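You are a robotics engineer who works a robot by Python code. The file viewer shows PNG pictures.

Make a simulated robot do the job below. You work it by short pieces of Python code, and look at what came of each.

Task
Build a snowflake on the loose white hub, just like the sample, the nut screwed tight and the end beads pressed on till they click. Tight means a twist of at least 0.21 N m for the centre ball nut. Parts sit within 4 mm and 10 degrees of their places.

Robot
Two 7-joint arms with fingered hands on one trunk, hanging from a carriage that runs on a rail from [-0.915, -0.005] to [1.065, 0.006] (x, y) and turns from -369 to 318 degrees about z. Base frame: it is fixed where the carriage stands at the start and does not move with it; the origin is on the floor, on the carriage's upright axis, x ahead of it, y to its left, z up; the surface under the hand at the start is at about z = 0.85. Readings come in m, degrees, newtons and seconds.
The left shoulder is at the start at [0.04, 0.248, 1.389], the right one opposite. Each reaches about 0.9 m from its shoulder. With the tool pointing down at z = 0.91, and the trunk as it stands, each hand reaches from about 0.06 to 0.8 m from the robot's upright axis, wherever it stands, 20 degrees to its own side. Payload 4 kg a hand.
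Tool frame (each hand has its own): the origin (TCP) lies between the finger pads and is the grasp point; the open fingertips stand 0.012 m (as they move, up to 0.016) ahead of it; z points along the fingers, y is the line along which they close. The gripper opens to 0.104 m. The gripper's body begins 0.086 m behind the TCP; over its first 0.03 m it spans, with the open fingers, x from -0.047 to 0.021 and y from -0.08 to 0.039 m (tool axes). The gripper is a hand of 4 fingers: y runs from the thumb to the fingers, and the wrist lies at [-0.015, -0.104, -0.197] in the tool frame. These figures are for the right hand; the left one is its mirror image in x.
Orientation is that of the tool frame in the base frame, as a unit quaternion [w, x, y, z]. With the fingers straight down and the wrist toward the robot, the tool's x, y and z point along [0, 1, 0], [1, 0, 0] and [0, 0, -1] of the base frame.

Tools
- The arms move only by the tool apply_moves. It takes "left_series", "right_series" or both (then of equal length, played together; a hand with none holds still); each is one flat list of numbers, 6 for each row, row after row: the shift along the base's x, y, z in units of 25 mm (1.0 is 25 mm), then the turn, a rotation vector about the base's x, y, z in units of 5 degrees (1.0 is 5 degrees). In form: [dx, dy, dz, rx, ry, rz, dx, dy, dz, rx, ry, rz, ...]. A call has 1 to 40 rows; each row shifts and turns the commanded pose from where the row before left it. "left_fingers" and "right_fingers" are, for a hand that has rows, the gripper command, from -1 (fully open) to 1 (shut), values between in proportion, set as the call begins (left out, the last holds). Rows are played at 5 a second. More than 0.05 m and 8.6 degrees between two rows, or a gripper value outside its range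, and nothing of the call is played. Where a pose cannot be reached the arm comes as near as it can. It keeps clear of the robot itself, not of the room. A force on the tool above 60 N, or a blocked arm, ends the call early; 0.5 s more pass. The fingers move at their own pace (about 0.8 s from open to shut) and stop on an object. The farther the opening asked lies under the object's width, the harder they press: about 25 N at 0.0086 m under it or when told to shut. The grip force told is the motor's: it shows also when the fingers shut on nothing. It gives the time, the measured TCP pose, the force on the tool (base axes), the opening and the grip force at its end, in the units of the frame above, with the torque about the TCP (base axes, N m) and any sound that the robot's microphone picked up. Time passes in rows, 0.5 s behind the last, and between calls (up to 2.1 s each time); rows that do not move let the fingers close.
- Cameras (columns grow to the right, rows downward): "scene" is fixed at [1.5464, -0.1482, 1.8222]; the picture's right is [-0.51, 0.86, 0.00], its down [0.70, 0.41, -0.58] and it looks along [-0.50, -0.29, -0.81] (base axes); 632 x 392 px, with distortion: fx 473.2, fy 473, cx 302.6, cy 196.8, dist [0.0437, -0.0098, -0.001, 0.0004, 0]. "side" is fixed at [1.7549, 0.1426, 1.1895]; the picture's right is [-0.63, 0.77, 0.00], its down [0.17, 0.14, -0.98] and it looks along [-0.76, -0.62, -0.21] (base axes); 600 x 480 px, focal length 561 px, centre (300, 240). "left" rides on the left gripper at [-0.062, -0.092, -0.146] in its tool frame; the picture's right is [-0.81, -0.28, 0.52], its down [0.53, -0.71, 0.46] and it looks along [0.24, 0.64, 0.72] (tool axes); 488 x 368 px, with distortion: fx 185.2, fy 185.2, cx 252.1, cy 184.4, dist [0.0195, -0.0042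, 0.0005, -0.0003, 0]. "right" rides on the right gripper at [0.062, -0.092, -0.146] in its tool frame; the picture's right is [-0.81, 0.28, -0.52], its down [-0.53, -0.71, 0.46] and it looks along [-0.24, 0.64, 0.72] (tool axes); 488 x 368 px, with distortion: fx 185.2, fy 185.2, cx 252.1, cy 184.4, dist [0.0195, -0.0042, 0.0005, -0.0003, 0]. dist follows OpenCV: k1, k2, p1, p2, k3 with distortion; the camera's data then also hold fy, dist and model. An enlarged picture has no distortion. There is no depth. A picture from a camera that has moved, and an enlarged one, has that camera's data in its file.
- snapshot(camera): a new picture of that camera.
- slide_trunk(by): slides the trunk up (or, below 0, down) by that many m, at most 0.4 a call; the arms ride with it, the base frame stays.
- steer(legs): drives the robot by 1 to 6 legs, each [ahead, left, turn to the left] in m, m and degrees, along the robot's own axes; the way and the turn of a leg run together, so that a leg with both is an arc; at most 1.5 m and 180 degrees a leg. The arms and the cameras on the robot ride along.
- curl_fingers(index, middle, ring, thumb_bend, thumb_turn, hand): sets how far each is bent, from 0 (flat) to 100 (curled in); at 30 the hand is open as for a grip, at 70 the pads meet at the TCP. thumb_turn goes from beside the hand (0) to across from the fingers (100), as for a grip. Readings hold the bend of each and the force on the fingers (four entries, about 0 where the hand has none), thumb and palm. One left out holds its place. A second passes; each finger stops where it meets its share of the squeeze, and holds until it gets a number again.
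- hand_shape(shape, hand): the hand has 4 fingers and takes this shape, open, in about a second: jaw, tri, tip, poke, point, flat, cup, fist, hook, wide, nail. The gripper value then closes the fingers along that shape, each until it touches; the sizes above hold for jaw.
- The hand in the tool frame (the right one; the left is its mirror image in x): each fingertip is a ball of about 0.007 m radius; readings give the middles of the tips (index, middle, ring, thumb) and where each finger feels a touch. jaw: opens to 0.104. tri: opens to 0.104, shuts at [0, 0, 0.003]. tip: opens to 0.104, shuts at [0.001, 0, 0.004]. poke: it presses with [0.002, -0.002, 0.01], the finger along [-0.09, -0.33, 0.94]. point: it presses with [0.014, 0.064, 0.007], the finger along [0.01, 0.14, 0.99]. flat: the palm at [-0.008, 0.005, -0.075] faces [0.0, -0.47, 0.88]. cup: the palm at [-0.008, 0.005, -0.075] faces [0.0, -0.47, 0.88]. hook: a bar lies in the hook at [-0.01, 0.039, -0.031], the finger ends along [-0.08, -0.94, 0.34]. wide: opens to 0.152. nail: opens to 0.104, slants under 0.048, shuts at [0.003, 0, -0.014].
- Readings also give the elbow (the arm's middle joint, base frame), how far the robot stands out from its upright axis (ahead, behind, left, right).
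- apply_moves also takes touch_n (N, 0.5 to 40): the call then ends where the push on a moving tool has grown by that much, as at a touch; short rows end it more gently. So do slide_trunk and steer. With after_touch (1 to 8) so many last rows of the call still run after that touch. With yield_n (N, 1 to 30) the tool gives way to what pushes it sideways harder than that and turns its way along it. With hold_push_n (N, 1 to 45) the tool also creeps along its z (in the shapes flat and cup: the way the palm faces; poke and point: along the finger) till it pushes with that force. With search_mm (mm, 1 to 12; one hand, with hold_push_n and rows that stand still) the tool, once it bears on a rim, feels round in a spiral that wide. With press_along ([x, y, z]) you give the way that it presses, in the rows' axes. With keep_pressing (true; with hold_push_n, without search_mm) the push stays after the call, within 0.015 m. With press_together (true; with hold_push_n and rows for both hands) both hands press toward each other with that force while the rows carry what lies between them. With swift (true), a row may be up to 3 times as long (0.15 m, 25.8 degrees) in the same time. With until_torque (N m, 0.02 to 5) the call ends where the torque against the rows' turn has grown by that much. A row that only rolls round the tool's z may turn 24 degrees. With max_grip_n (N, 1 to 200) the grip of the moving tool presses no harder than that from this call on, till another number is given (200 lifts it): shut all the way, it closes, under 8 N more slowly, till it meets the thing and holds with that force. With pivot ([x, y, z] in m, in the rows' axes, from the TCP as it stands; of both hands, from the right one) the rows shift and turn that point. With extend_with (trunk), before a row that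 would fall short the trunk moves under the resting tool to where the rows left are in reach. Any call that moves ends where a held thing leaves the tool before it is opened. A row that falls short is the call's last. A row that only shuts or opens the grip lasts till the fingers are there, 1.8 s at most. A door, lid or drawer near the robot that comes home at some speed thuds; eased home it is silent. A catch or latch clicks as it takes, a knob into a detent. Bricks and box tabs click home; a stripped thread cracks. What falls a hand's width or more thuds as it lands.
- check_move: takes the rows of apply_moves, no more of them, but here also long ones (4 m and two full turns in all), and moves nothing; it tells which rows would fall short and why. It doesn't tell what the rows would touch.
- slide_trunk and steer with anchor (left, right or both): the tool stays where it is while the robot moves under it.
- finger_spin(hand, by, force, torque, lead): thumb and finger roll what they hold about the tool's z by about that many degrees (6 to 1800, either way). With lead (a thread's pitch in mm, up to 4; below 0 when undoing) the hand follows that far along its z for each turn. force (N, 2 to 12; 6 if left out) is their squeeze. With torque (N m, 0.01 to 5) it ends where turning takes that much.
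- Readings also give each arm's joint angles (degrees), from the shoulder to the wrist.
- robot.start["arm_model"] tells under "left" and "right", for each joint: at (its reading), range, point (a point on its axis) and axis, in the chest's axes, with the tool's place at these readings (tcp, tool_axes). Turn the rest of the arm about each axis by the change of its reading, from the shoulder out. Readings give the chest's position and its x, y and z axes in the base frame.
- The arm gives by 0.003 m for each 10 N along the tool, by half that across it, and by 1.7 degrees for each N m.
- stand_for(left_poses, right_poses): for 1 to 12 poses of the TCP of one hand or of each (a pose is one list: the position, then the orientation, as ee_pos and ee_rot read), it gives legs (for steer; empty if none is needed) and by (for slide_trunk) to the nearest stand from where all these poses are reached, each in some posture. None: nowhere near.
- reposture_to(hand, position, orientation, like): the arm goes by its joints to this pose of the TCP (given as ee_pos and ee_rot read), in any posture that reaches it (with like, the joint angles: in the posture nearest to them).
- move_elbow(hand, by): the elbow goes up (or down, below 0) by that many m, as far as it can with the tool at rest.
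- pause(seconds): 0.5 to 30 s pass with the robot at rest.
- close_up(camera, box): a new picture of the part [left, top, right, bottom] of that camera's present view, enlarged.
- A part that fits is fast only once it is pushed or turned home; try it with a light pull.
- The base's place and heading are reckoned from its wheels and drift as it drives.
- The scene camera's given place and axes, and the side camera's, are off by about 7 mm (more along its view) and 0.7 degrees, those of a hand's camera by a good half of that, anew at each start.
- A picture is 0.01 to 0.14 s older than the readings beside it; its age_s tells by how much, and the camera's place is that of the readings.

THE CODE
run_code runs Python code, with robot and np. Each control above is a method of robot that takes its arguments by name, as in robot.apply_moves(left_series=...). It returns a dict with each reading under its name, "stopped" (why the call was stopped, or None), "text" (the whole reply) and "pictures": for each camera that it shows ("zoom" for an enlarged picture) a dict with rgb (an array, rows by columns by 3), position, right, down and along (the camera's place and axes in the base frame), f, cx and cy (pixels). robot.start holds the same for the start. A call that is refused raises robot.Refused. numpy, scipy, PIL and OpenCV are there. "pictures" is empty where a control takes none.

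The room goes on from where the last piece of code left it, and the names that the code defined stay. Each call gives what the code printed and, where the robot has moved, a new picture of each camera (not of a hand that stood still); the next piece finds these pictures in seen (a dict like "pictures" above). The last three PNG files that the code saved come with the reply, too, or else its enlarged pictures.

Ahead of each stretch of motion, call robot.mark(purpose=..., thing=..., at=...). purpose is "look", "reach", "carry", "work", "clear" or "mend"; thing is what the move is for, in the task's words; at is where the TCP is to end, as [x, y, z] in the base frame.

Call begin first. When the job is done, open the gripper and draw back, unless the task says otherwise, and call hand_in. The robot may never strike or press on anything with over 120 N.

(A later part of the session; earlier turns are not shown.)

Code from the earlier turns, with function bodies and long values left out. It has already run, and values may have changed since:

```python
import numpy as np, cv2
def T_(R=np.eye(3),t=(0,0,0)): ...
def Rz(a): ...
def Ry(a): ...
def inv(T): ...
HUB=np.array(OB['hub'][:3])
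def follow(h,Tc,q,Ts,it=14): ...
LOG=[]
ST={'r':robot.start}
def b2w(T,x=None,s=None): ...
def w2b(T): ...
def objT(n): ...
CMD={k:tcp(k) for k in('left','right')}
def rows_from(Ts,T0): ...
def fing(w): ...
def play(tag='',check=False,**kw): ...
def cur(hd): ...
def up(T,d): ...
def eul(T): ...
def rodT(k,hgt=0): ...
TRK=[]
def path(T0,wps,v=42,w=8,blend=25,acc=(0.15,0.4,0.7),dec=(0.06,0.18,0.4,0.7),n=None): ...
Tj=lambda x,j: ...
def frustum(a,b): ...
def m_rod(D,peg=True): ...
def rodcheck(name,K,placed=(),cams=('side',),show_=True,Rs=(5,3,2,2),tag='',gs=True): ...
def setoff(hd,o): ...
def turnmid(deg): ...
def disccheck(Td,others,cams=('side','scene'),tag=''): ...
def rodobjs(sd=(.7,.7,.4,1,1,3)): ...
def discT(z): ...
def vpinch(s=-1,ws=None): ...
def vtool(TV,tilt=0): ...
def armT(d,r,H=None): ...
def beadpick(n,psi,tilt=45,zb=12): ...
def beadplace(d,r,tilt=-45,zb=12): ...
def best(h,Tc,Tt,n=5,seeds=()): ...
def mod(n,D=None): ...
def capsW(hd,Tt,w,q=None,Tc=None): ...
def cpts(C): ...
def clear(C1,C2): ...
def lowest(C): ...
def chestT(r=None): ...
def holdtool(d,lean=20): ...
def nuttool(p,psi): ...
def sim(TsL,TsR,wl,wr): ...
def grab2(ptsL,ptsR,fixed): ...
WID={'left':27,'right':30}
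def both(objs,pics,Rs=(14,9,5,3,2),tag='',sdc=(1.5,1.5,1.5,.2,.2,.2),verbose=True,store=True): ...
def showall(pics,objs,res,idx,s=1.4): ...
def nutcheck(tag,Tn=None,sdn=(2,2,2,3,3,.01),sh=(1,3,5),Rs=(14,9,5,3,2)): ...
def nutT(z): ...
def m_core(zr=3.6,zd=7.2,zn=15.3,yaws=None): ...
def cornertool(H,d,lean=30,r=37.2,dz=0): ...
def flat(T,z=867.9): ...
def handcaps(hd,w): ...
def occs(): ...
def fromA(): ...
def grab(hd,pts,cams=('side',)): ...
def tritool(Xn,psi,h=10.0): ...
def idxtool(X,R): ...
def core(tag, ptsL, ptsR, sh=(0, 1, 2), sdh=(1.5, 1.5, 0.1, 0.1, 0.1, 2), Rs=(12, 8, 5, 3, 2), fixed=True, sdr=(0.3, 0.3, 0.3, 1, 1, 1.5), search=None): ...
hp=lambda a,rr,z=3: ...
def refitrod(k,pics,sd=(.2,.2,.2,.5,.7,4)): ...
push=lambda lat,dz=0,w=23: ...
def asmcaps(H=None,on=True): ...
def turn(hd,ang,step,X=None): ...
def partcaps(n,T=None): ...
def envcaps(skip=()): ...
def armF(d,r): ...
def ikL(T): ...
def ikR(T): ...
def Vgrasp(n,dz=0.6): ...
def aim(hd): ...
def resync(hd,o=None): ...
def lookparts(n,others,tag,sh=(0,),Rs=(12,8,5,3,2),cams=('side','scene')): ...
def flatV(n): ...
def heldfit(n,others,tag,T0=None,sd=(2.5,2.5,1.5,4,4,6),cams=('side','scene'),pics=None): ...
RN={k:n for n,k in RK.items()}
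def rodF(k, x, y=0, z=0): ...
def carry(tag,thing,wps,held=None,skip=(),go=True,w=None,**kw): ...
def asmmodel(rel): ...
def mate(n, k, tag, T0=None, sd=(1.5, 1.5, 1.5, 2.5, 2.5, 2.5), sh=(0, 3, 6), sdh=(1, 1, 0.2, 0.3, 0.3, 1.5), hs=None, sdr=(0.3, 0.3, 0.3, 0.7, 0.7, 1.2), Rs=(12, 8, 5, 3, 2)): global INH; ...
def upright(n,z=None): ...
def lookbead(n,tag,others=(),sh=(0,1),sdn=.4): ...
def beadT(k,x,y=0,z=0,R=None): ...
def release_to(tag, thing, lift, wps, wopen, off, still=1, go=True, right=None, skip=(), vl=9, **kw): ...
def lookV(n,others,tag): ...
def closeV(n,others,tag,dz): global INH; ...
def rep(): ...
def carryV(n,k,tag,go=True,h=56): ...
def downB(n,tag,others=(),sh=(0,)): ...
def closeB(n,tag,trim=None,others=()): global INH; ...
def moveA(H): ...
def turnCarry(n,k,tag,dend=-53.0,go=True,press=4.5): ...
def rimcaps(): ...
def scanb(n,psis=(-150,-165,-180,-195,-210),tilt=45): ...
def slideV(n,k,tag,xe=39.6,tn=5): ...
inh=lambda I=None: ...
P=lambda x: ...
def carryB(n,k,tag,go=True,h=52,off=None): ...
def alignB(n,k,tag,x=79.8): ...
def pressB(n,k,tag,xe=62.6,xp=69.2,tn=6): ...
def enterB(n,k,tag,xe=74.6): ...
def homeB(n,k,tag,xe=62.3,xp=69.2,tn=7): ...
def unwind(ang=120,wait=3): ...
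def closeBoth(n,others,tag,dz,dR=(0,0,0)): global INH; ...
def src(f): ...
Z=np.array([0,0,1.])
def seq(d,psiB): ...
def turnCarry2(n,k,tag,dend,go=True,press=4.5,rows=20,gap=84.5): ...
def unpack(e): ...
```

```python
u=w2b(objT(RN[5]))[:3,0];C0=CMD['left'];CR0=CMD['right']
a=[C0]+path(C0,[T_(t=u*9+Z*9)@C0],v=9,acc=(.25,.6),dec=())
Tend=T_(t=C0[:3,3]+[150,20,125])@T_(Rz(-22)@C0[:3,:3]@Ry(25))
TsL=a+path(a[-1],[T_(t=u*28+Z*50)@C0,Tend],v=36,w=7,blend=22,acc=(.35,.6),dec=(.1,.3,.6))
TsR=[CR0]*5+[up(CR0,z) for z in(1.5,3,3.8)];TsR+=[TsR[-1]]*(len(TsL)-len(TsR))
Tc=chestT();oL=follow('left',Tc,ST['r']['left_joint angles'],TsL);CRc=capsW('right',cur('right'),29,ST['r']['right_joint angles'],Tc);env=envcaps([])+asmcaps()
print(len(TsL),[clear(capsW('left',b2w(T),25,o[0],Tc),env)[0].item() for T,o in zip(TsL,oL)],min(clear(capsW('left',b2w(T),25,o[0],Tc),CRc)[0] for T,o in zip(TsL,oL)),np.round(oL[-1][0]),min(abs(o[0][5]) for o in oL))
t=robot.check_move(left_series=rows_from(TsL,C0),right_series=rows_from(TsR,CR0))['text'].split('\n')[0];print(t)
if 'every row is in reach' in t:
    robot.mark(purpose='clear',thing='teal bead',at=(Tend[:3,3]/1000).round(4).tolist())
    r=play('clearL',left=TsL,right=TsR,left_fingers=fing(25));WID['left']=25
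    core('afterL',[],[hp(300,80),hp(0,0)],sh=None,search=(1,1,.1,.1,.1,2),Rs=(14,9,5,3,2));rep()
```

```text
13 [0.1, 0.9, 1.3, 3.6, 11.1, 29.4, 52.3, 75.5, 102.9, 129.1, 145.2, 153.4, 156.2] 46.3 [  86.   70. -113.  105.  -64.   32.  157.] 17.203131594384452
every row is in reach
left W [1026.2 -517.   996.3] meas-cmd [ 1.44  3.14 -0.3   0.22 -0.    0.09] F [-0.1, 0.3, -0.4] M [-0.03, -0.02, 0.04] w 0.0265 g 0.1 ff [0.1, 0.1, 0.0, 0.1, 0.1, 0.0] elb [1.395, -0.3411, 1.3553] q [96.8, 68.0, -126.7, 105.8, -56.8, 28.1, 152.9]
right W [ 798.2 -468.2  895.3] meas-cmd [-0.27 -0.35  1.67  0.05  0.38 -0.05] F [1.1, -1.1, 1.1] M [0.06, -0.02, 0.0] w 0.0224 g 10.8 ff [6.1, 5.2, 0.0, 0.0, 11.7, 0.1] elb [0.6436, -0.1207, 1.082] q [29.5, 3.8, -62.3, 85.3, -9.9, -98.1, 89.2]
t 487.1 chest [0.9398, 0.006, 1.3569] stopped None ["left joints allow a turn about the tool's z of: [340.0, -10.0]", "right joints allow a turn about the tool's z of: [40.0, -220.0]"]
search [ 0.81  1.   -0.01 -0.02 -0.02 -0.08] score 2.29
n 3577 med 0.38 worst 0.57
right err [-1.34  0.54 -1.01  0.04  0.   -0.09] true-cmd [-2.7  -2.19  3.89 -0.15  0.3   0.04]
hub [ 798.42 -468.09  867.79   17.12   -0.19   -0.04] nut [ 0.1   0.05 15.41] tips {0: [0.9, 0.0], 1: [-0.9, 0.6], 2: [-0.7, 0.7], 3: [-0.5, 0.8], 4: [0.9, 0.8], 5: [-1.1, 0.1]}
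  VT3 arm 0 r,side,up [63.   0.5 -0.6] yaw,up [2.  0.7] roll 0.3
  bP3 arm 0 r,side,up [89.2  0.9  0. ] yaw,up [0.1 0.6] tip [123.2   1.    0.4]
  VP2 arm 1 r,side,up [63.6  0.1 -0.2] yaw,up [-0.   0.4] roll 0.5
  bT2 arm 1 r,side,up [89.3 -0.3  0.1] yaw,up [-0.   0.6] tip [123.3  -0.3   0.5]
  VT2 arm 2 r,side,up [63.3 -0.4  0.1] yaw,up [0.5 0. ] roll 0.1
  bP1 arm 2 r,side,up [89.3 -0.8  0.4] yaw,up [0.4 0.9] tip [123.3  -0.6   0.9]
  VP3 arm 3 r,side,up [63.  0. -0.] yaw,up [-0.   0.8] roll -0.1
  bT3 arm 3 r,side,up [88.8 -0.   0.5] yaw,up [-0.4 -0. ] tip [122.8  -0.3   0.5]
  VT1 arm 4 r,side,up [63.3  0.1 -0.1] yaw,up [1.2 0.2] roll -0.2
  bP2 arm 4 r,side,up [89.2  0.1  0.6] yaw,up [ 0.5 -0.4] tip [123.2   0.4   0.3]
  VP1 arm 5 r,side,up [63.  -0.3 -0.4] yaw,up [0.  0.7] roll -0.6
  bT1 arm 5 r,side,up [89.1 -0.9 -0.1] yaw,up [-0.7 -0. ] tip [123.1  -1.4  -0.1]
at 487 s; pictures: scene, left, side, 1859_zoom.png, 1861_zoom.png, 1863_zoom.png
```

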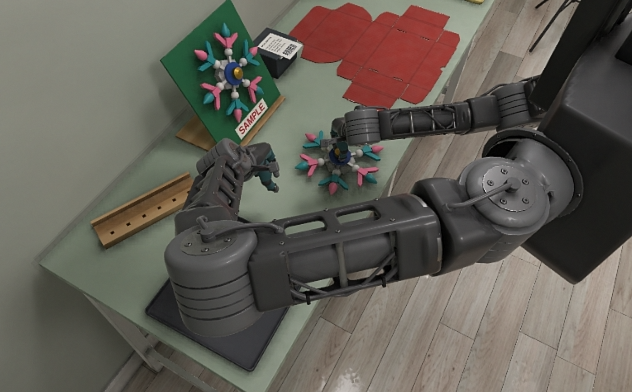

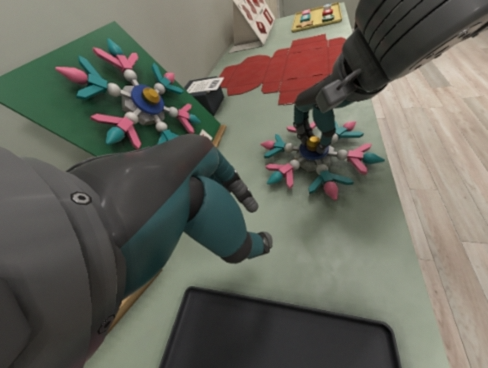

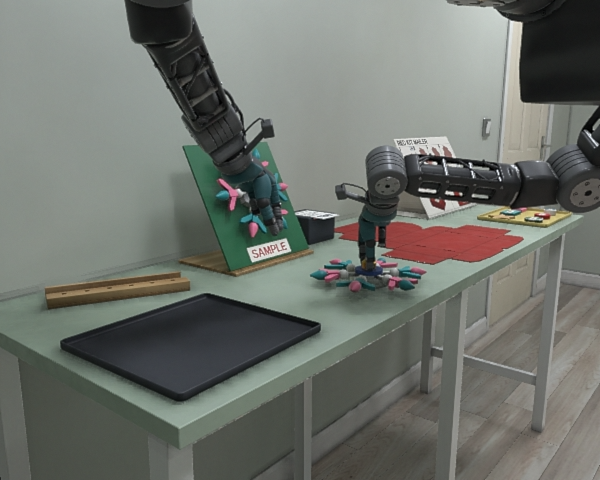

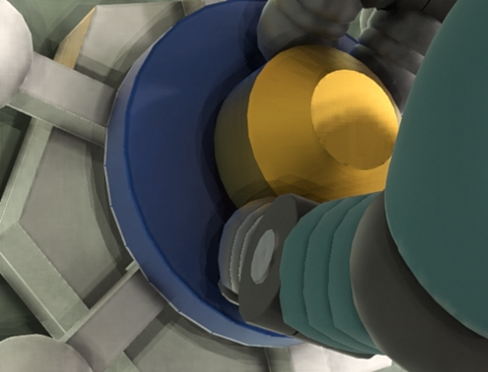

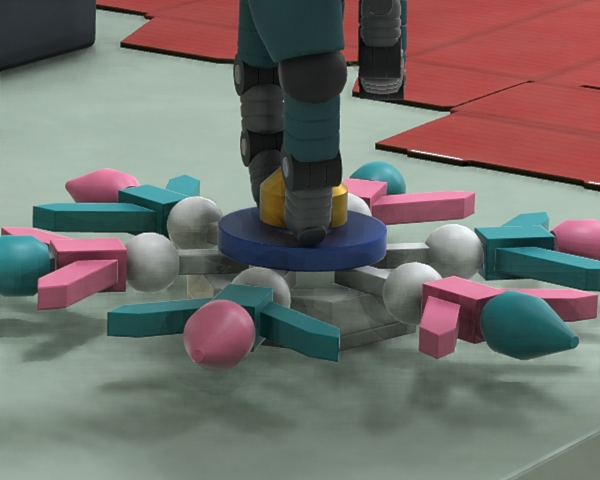

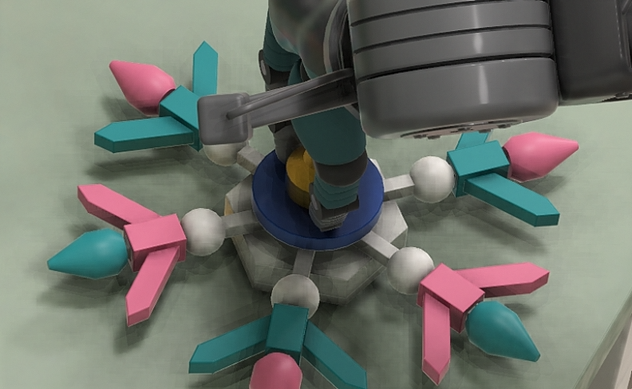

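```python
from PIL import Image
def cu(cam,box):
    return robot.close_up(camera=cam,box=box)['pictures']['zoom']['rgb']
A=cu('scene',[318,140,362,180]);B=cu('scene',[208,52,258,100]);C=cu('side',[236,168,282,212]);D_=cu('side',[340,258,396,296])
E=cu('left',[112,72,176,128]);F_=cu('left',[296,134,336,172])
def tile(ims,fn,h=480):
    ims=[Image.fromarray(i).resize((int(i.shape[1]*h/i.shape[0]),h),Image.LANCZOS) for i in ims];W=Image.new('RGB',(sum(i.width for i in ims),h));x=0
    for i in ims: W.paste(i,(x,0));x+=i.width
    W.save(fn)
tile([A,B],'a.png');tile([D_,C],'b.png');tile([F_,E],'c.png')
```

```text
at 487 s; pictures: a.png, b.png, c.png
```

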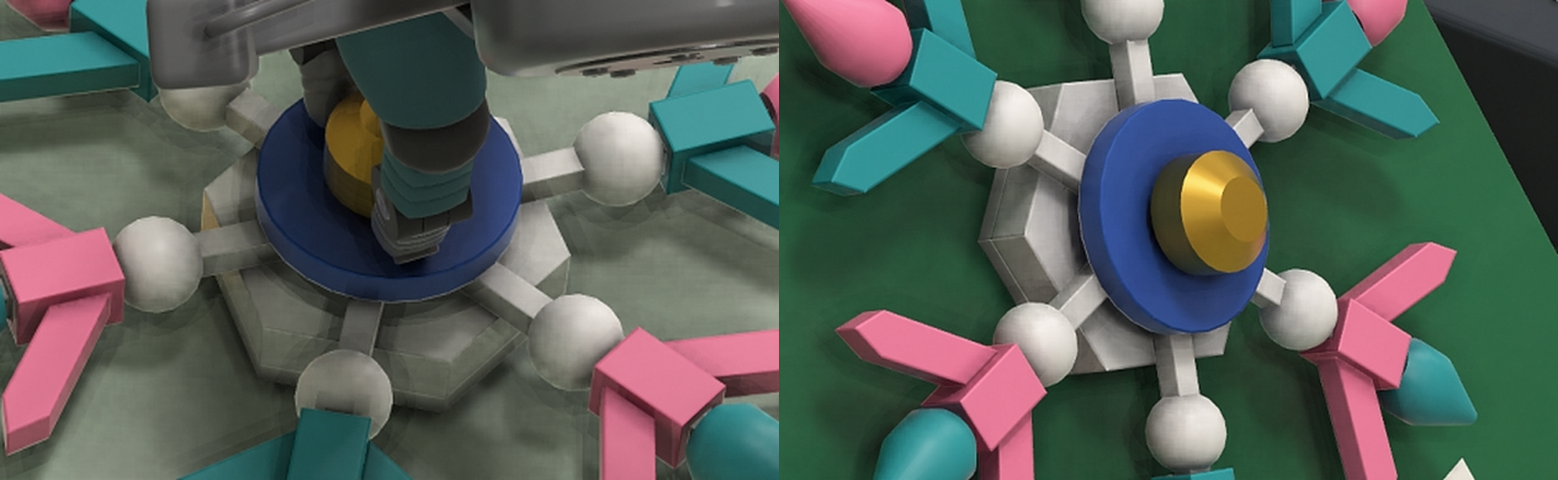

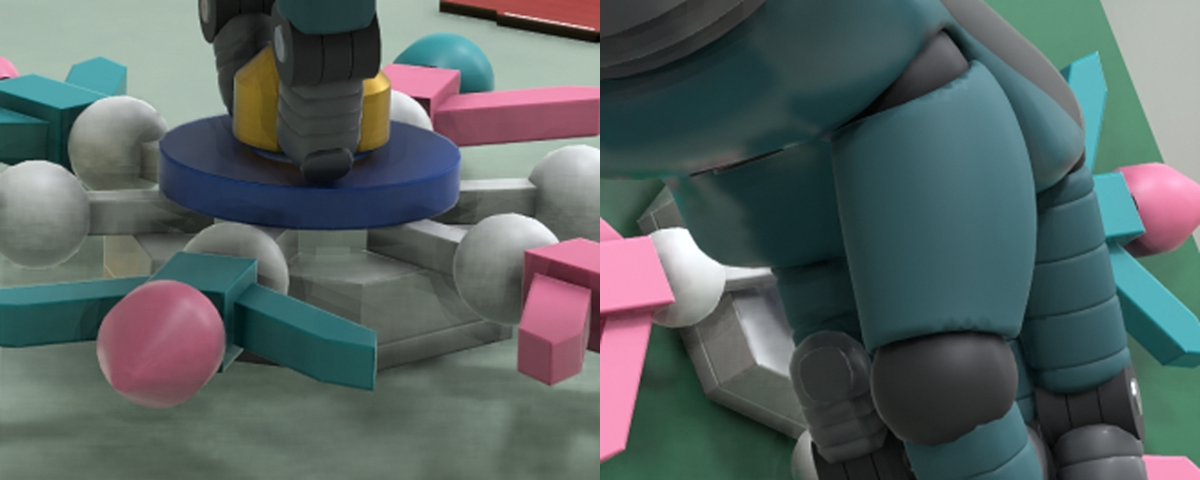

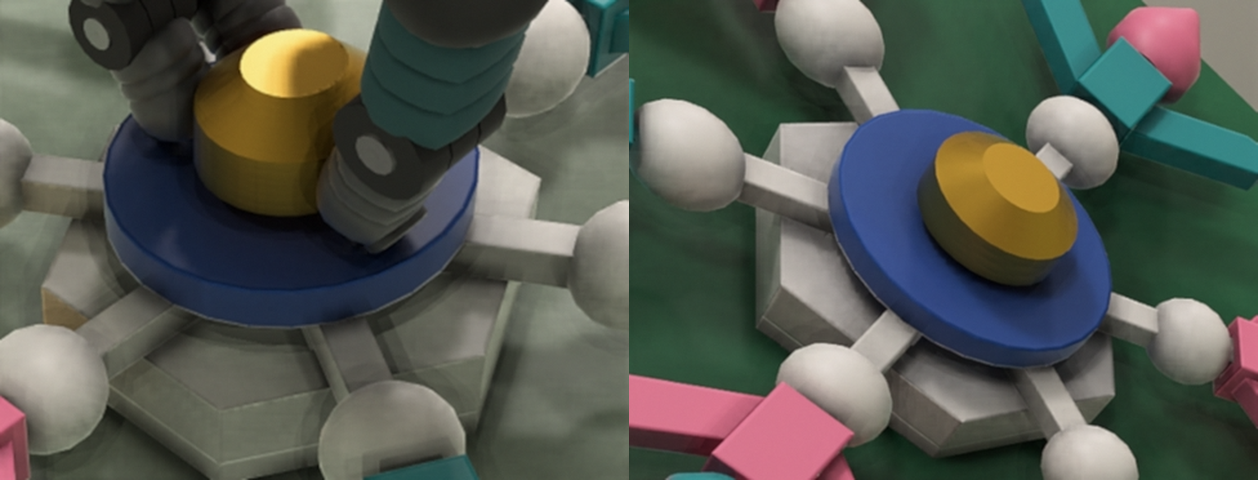

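```python
CR0=CMD['right'];C0=CMD['left']
A1=[CR0]+[up(CR0,z) for z in(2,8,18,32,50)]
Tend=T_(t=CR0[:3,3]+[-130,70,150])@T_(Rz(45)@CR0[:3,:3])
A2=path(A1[-1],[Tend],v=28,w=7,acc=(.6,.9),dec=(.1,.3,.6))
t=robot.check_move(right_series=rows_from(A1+A2,CR0))['text'].split('\n')[0];print(t,len(A2))
Tc=chestT();oR=follow('right',Tc,ST['r']['right_joint angles'],A1+A2);env=envcaps([])+asmcaps()
print([clear(capsW('right',b2w(T),38 if i<len(A1) else 104,o[0],Tc),env)[0].item() for i,(T,o) in enumerate(zip(A1+A2,oR))])
print('left open',clear(capsW('left',cur('left'),104,ST['r']['left_joint angles'],Tc),env)[0])
if 'every row is in reach' in t:
    robot.mark(purpose='clear',thing='centre ball nut',at=(Tend[:3,3]/1000).round(4).tolist())
    r=play('clearR1',right=A1,right_fingers=fing(38));WID['right']=38
    if not r['stopped']:
        r=play('clearR2',right=A2,left=[C0]*len(A2),right_fingers=-1.0,left_fingers=-1.0);WID['right']=104;WID['left']=104
```

```text
every row is in reach 9
[-0.7, 1.3, 7.3, 17.3, 31.2, 49.2, 61.3, 73.9, 89.4, 104.5, 121.0, 138.7, 150.0, 155.5, 157.3]
left open 137.7
right W [ 795.9 -467.5  945. ] meas-cmd [-2.57  0.35  1.37  0.05  0.38 -0.05] F [-0.6, -0.5, 0.8] M [-0.03, 0.03, -0.01] w 0.0383 g 0.1 ff [0.1, 0.0, 0.0, 0.1, 0.1, 0.1] elb [0.6345, -0.1313, 1.0876] q [31.9, 4.5, -61.0, 91.8, -8.1, -104.7, 86.6]
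t 489.4 chest [0.9398, 0.0054, 1.3565] stopped None ["right joints allow a turn about the tool's z of: [20.0, -260.0]"]
left W [1026.  -517.1  996.2] meas-cmd [ 1.24  3.04 -0.4   0.22 -0.    0.09] F [0.1, -0.2, 0.3] M [0.04, 0.03, -0.07] w 0.0926 g 0.1 ff [0.0, 0.0, 0.1, 0.0, 0.1, 0.0] elb [1.3936, -0.3373, 1.3536] q [95.4, 68.2, -125.1, 105.6, -57.6, 28.4, 153.3]
right W [ 667.8 -398.6 1043.1] meas-cmd [-0.27  0.45 -0.53 -0.49  0.65 -0.55] F [0.3, 0.3, -0.6] M [-0.02, -0.03, -0.03] w 0.1037 g 0.0 ff [0.0, 0.0, 0.1, 0.1, 0.0, 0.0] elb [0.4509, -0.0219, 1.1544] q [29.9, 43.7, -47.9, 128.2, 24.8, -83.1, 47.8]
t 491.6 chest [0.9397, 0.006, 1.3579] stopped None ["left joints allow a turn about the tool's z of: [340.0, -10.0]", "right joints allow a turn about the tool's z of: [40.0, -230.0]"]
at 492 s; pictures: scene, right, left, side
```

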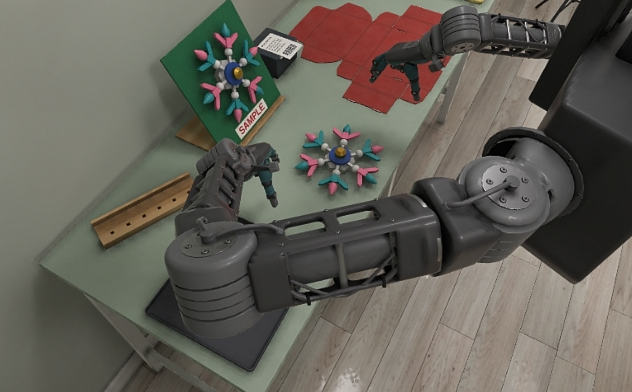

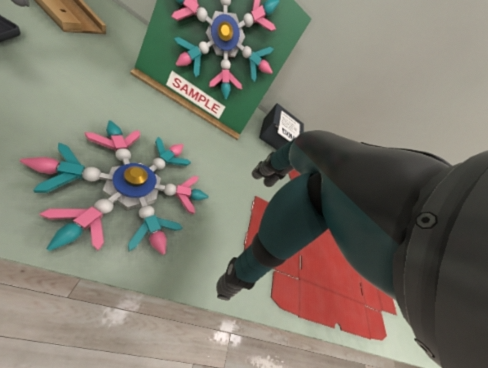

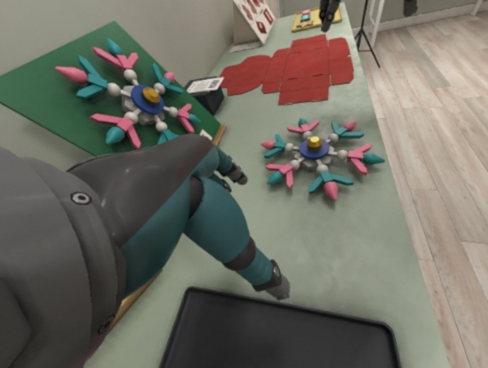

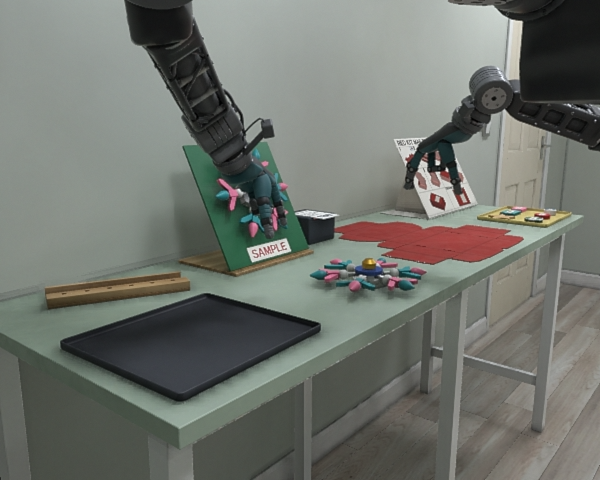

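```python
core('final',[hp(0,0),hp(300,85),hp(60,85)],[hp(0,0),hp(120,85),hp(180,85),hp(240,85)],sh=None,search=(1,1,.1,.1,.1,2),Rs=(14,9,5,3,2));rep()
for k_ in range(6): print('rod',k_,eul(inv(rodT(k_))@objT(RN[k_])))
print('disc',eul(inv(objT('hub'))@objT('disc')),'nut',eul(inv(objT('hub'))@objT('nut')))
tile([cu('scene',[290,116,390,200]),cu('scene',[182,18,282,124])],'a.png',620)
tile([cu('right',[14,110,218,264]),cu('right',[160,0,300,125])],'b.png',560)
now=robot.snapshot(camera='scene')['pictures']['scene']['rgb'];now2=robot.snapshot(camera='side')['pictures']['side']['rgb'];P0=robot.start['pictures']
top=np.hstack([P0['scene']['rgb'],now]);bot=np.hstack([P0['side']['rgb'],now2]);W=np.zeros((top.shape[0]+bot.shape[0],top.shape[1],3),np.uint8);W[:top.shape[0]]=top;W[top.shape[0]:,:bot.shape[1]]=bot;Image.fromarray(W).save('c.png')
```

```text
search [ 0.4   0.    0.01 -0.   -0.01 -0.33] score 2.58
n 10649 med 0.41 worst 0.55
left err [ 1.95 -0.61 -0.1   0.12  0.12 -0.18] true-cmd [ 1.43  2.11 -0.09  0.22 -0.13 -0.01]
right err [ 2.07  0.9  -3.39 -0.31  0.13 -0.64] true-cmd [-0.48 -1.24  0.69 -0.39  0.43 -0.52]
hub [ 798.88 -467.93  867.79   16.8    -0.24   -0.06] nut [ 0.01 -0.04 15.06] tips {0: [0.7, 0.4], 1: [-0.5, 0.4], 2: [-0.6, 0.8], 3: [-0.1, 0.9], 4: [0.5, 0.9], 5: [-0.7, 0.2]}
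  VT3 arm 0 r,side,up [62.9  0.4 -0.5] yaw,up [2.  0.9] roll 0.1
  bP3 arm 0 r,side,up [89.1  0.9  0.3] yaw,up [0.2 0.1] tip [123.1   1.    0.3]
  VP2 arm 1 r,side,up [63.6 -0.  -0.2] yaw,up [0.3 0.2] roll 0.3
  bT2 arm 1 r,side,up [89.2 -0.2 -0. ] yaw,up [-0.1  0.6] tip [123.2  -0.3   0.3]
  VT2 arm 2 r,side,up [63.3 -0.1  0.1] yaw,up [0.1 0.1] roll 0.2
  bP1 arm 2 r,side,up [89.3 -0.5  0.3] yaw,up [-0.   0.6] tip [123.3  -0.5   0.7]
  VP3 arm 3 r,side,up [63.1 -0.   0.2] yaw,up [0.3 0.4] roll 0.2
  bT3 arm 3 r,side,up [89.  -0.2  0.5] yaw,up [0.3 0.5] tip [123.   -0.    0.8]
  VT1 arm 4 r,side,up [63.4 -0.  -0.1] yaw,up [1.4 0.4] roll -0.2
  bP2 arm 4 r,side,up [89.1  0.2  0.6] yaw,up [ 0.4 -0. ] tip [123.1   0.5   0.6]
  VP1 arm 5 r,side,up [62.9 -0.5 -0.5] yaw,up [0.1 0.2] roll -0.9
  bT1 arm 5 r,side,up [89.2 -0.8 -0.2] yaw,up [-0.8  0. ] tip [123.2  -1.3  -0.2]
rod 0 [-0.42  0.25 -0.26  0.37 -0.51 -0.54]
rod 1 [-0.27 -0.09 -0.22 -0.29 -0.48  0.49]
rod 2 [-0.22 -0.34 -0.04 -0.2  -0.6   0.61]
rod 3 [-0.5  -0.41  0.06  0.27 -0.63  0.97]
rod 4 [-0.21 -0.17 -0.06  0.47 -0.71  0.47]
rod 5 [-0.46  0.18 -0.12 -0.67 -0.27 -1.06]
disc [-0.41 -0.35  6.98  0.03  0.04 -0.2 ] nut [ 0.01 -0.04 15.06  0.03  0.49  0.1 ]
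at 500 s; pictures: b.png, c.png
```

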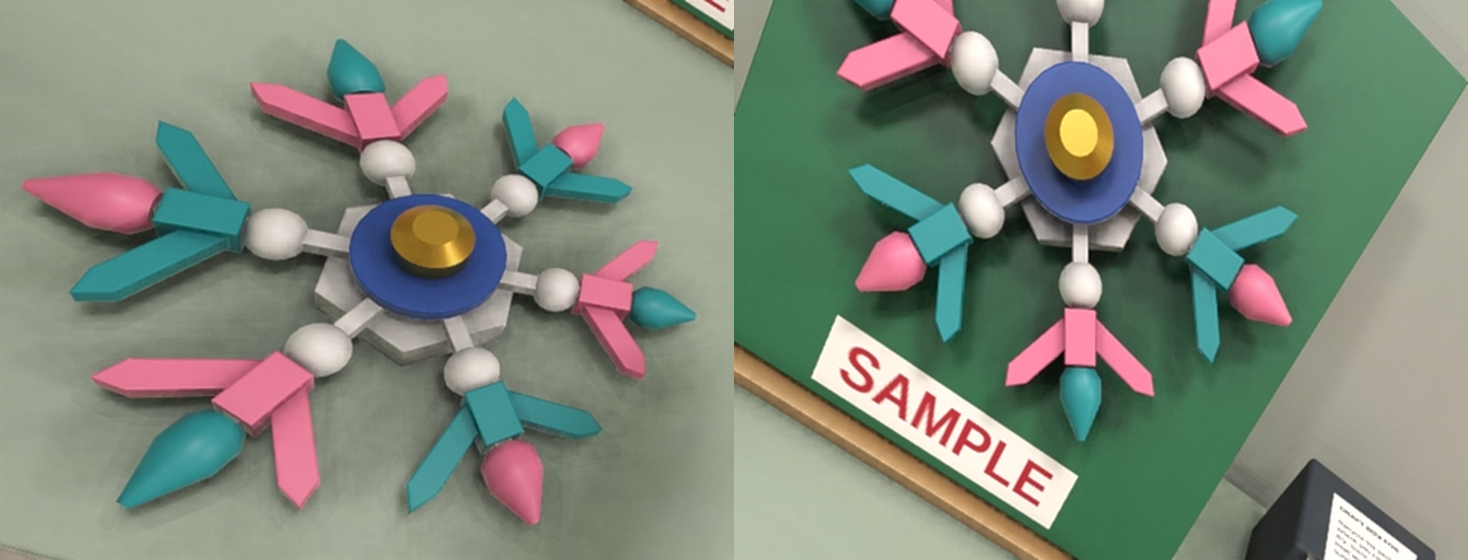

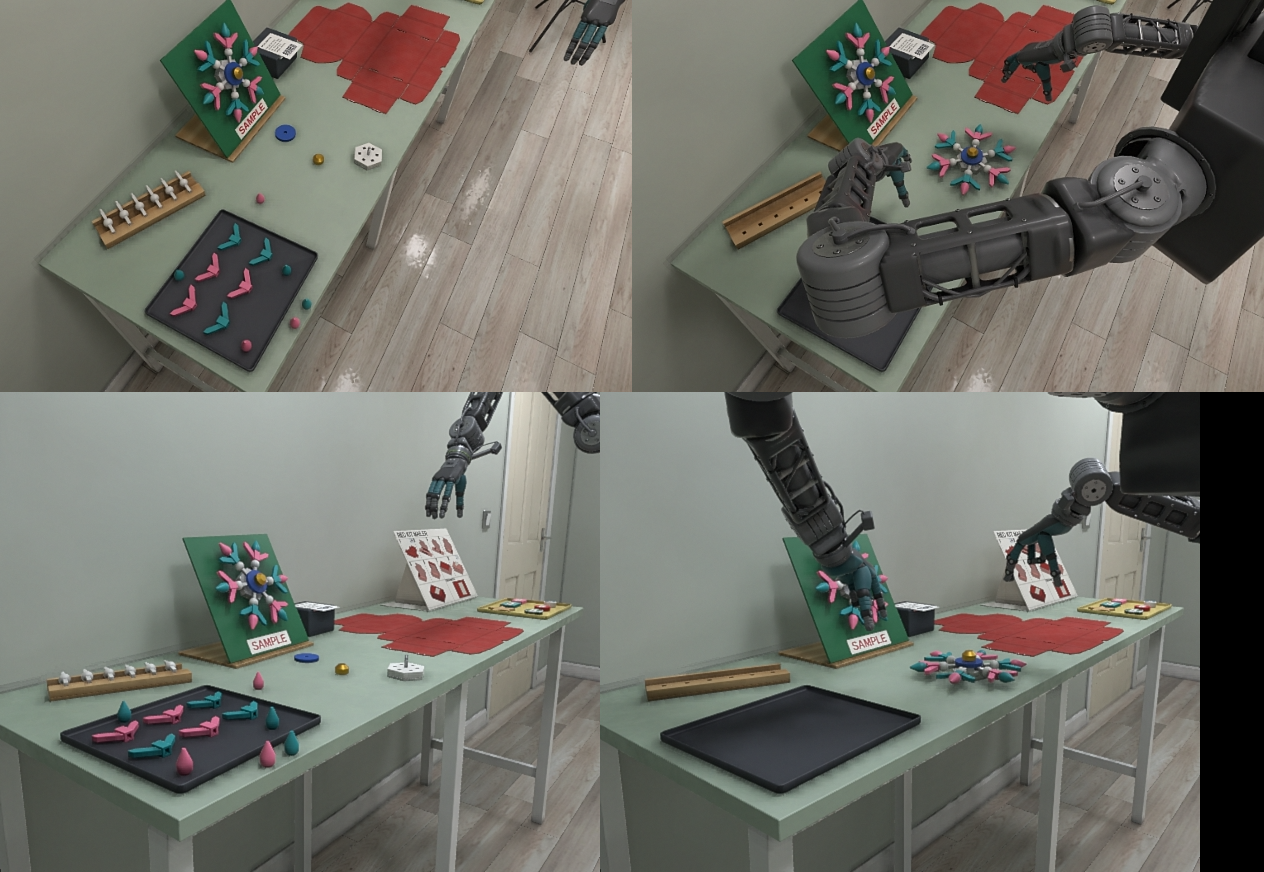

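```python
print(HUB if not callable(HUB) else 'fn');print(type(TRK[0]), TRK[0] if not isinstance(TRK[0],dict) else list(TRK[0].keys()))
import glob,os
print(sorted(glob.glob('*.pkl'))+sorted(glob.glob('*.np*'))+sorted(glob.glob('*.json')))
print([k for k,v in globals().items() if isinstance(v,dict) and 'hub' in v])
```

```text
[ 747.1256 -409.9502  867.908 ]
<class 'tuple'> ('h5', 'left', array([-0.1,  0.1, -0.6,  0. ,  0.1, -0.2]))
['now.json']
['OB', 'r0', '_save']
at 500 s; pictures: none, as the robot has not moved
```

```python
for nm in('r0','_save'):
    v=globals()[nm]['hub'];print(nm, eul(v) if np.shape(v)==(4,4) else v)
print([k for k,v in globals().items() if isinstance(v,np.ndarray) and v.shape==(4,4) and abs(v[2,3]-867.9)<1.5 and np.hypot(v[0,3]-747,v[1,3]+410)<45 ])
for k_,v in list(globals().items()):
    if isinstance(v,np.ndarray) and v.shape==(4,4) and abs(v[2,3]-867.9)<1.5 and np.hypot(v[0,3]-747,v[1,3]+410)<45: print(k_,eul(v))
print(open('now.json').read()[:300])
```

```text
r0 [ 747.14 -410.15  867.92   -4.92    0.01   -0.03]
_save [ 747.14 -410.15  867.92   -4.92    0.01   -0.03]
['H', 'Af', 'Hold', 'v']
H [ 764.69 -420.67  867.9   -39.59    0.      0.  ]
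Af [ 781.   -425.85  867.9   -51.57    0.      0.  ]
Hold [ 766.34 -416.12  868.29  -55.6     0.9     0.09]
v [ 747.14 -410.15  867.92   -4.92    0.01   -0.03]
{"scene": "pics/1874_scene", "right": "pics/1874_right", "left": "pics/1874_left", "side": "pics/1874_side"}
at 500 s; pictures: none, as the robot has not moved
```

Request:
hand_in()

```text
Handed in.
```

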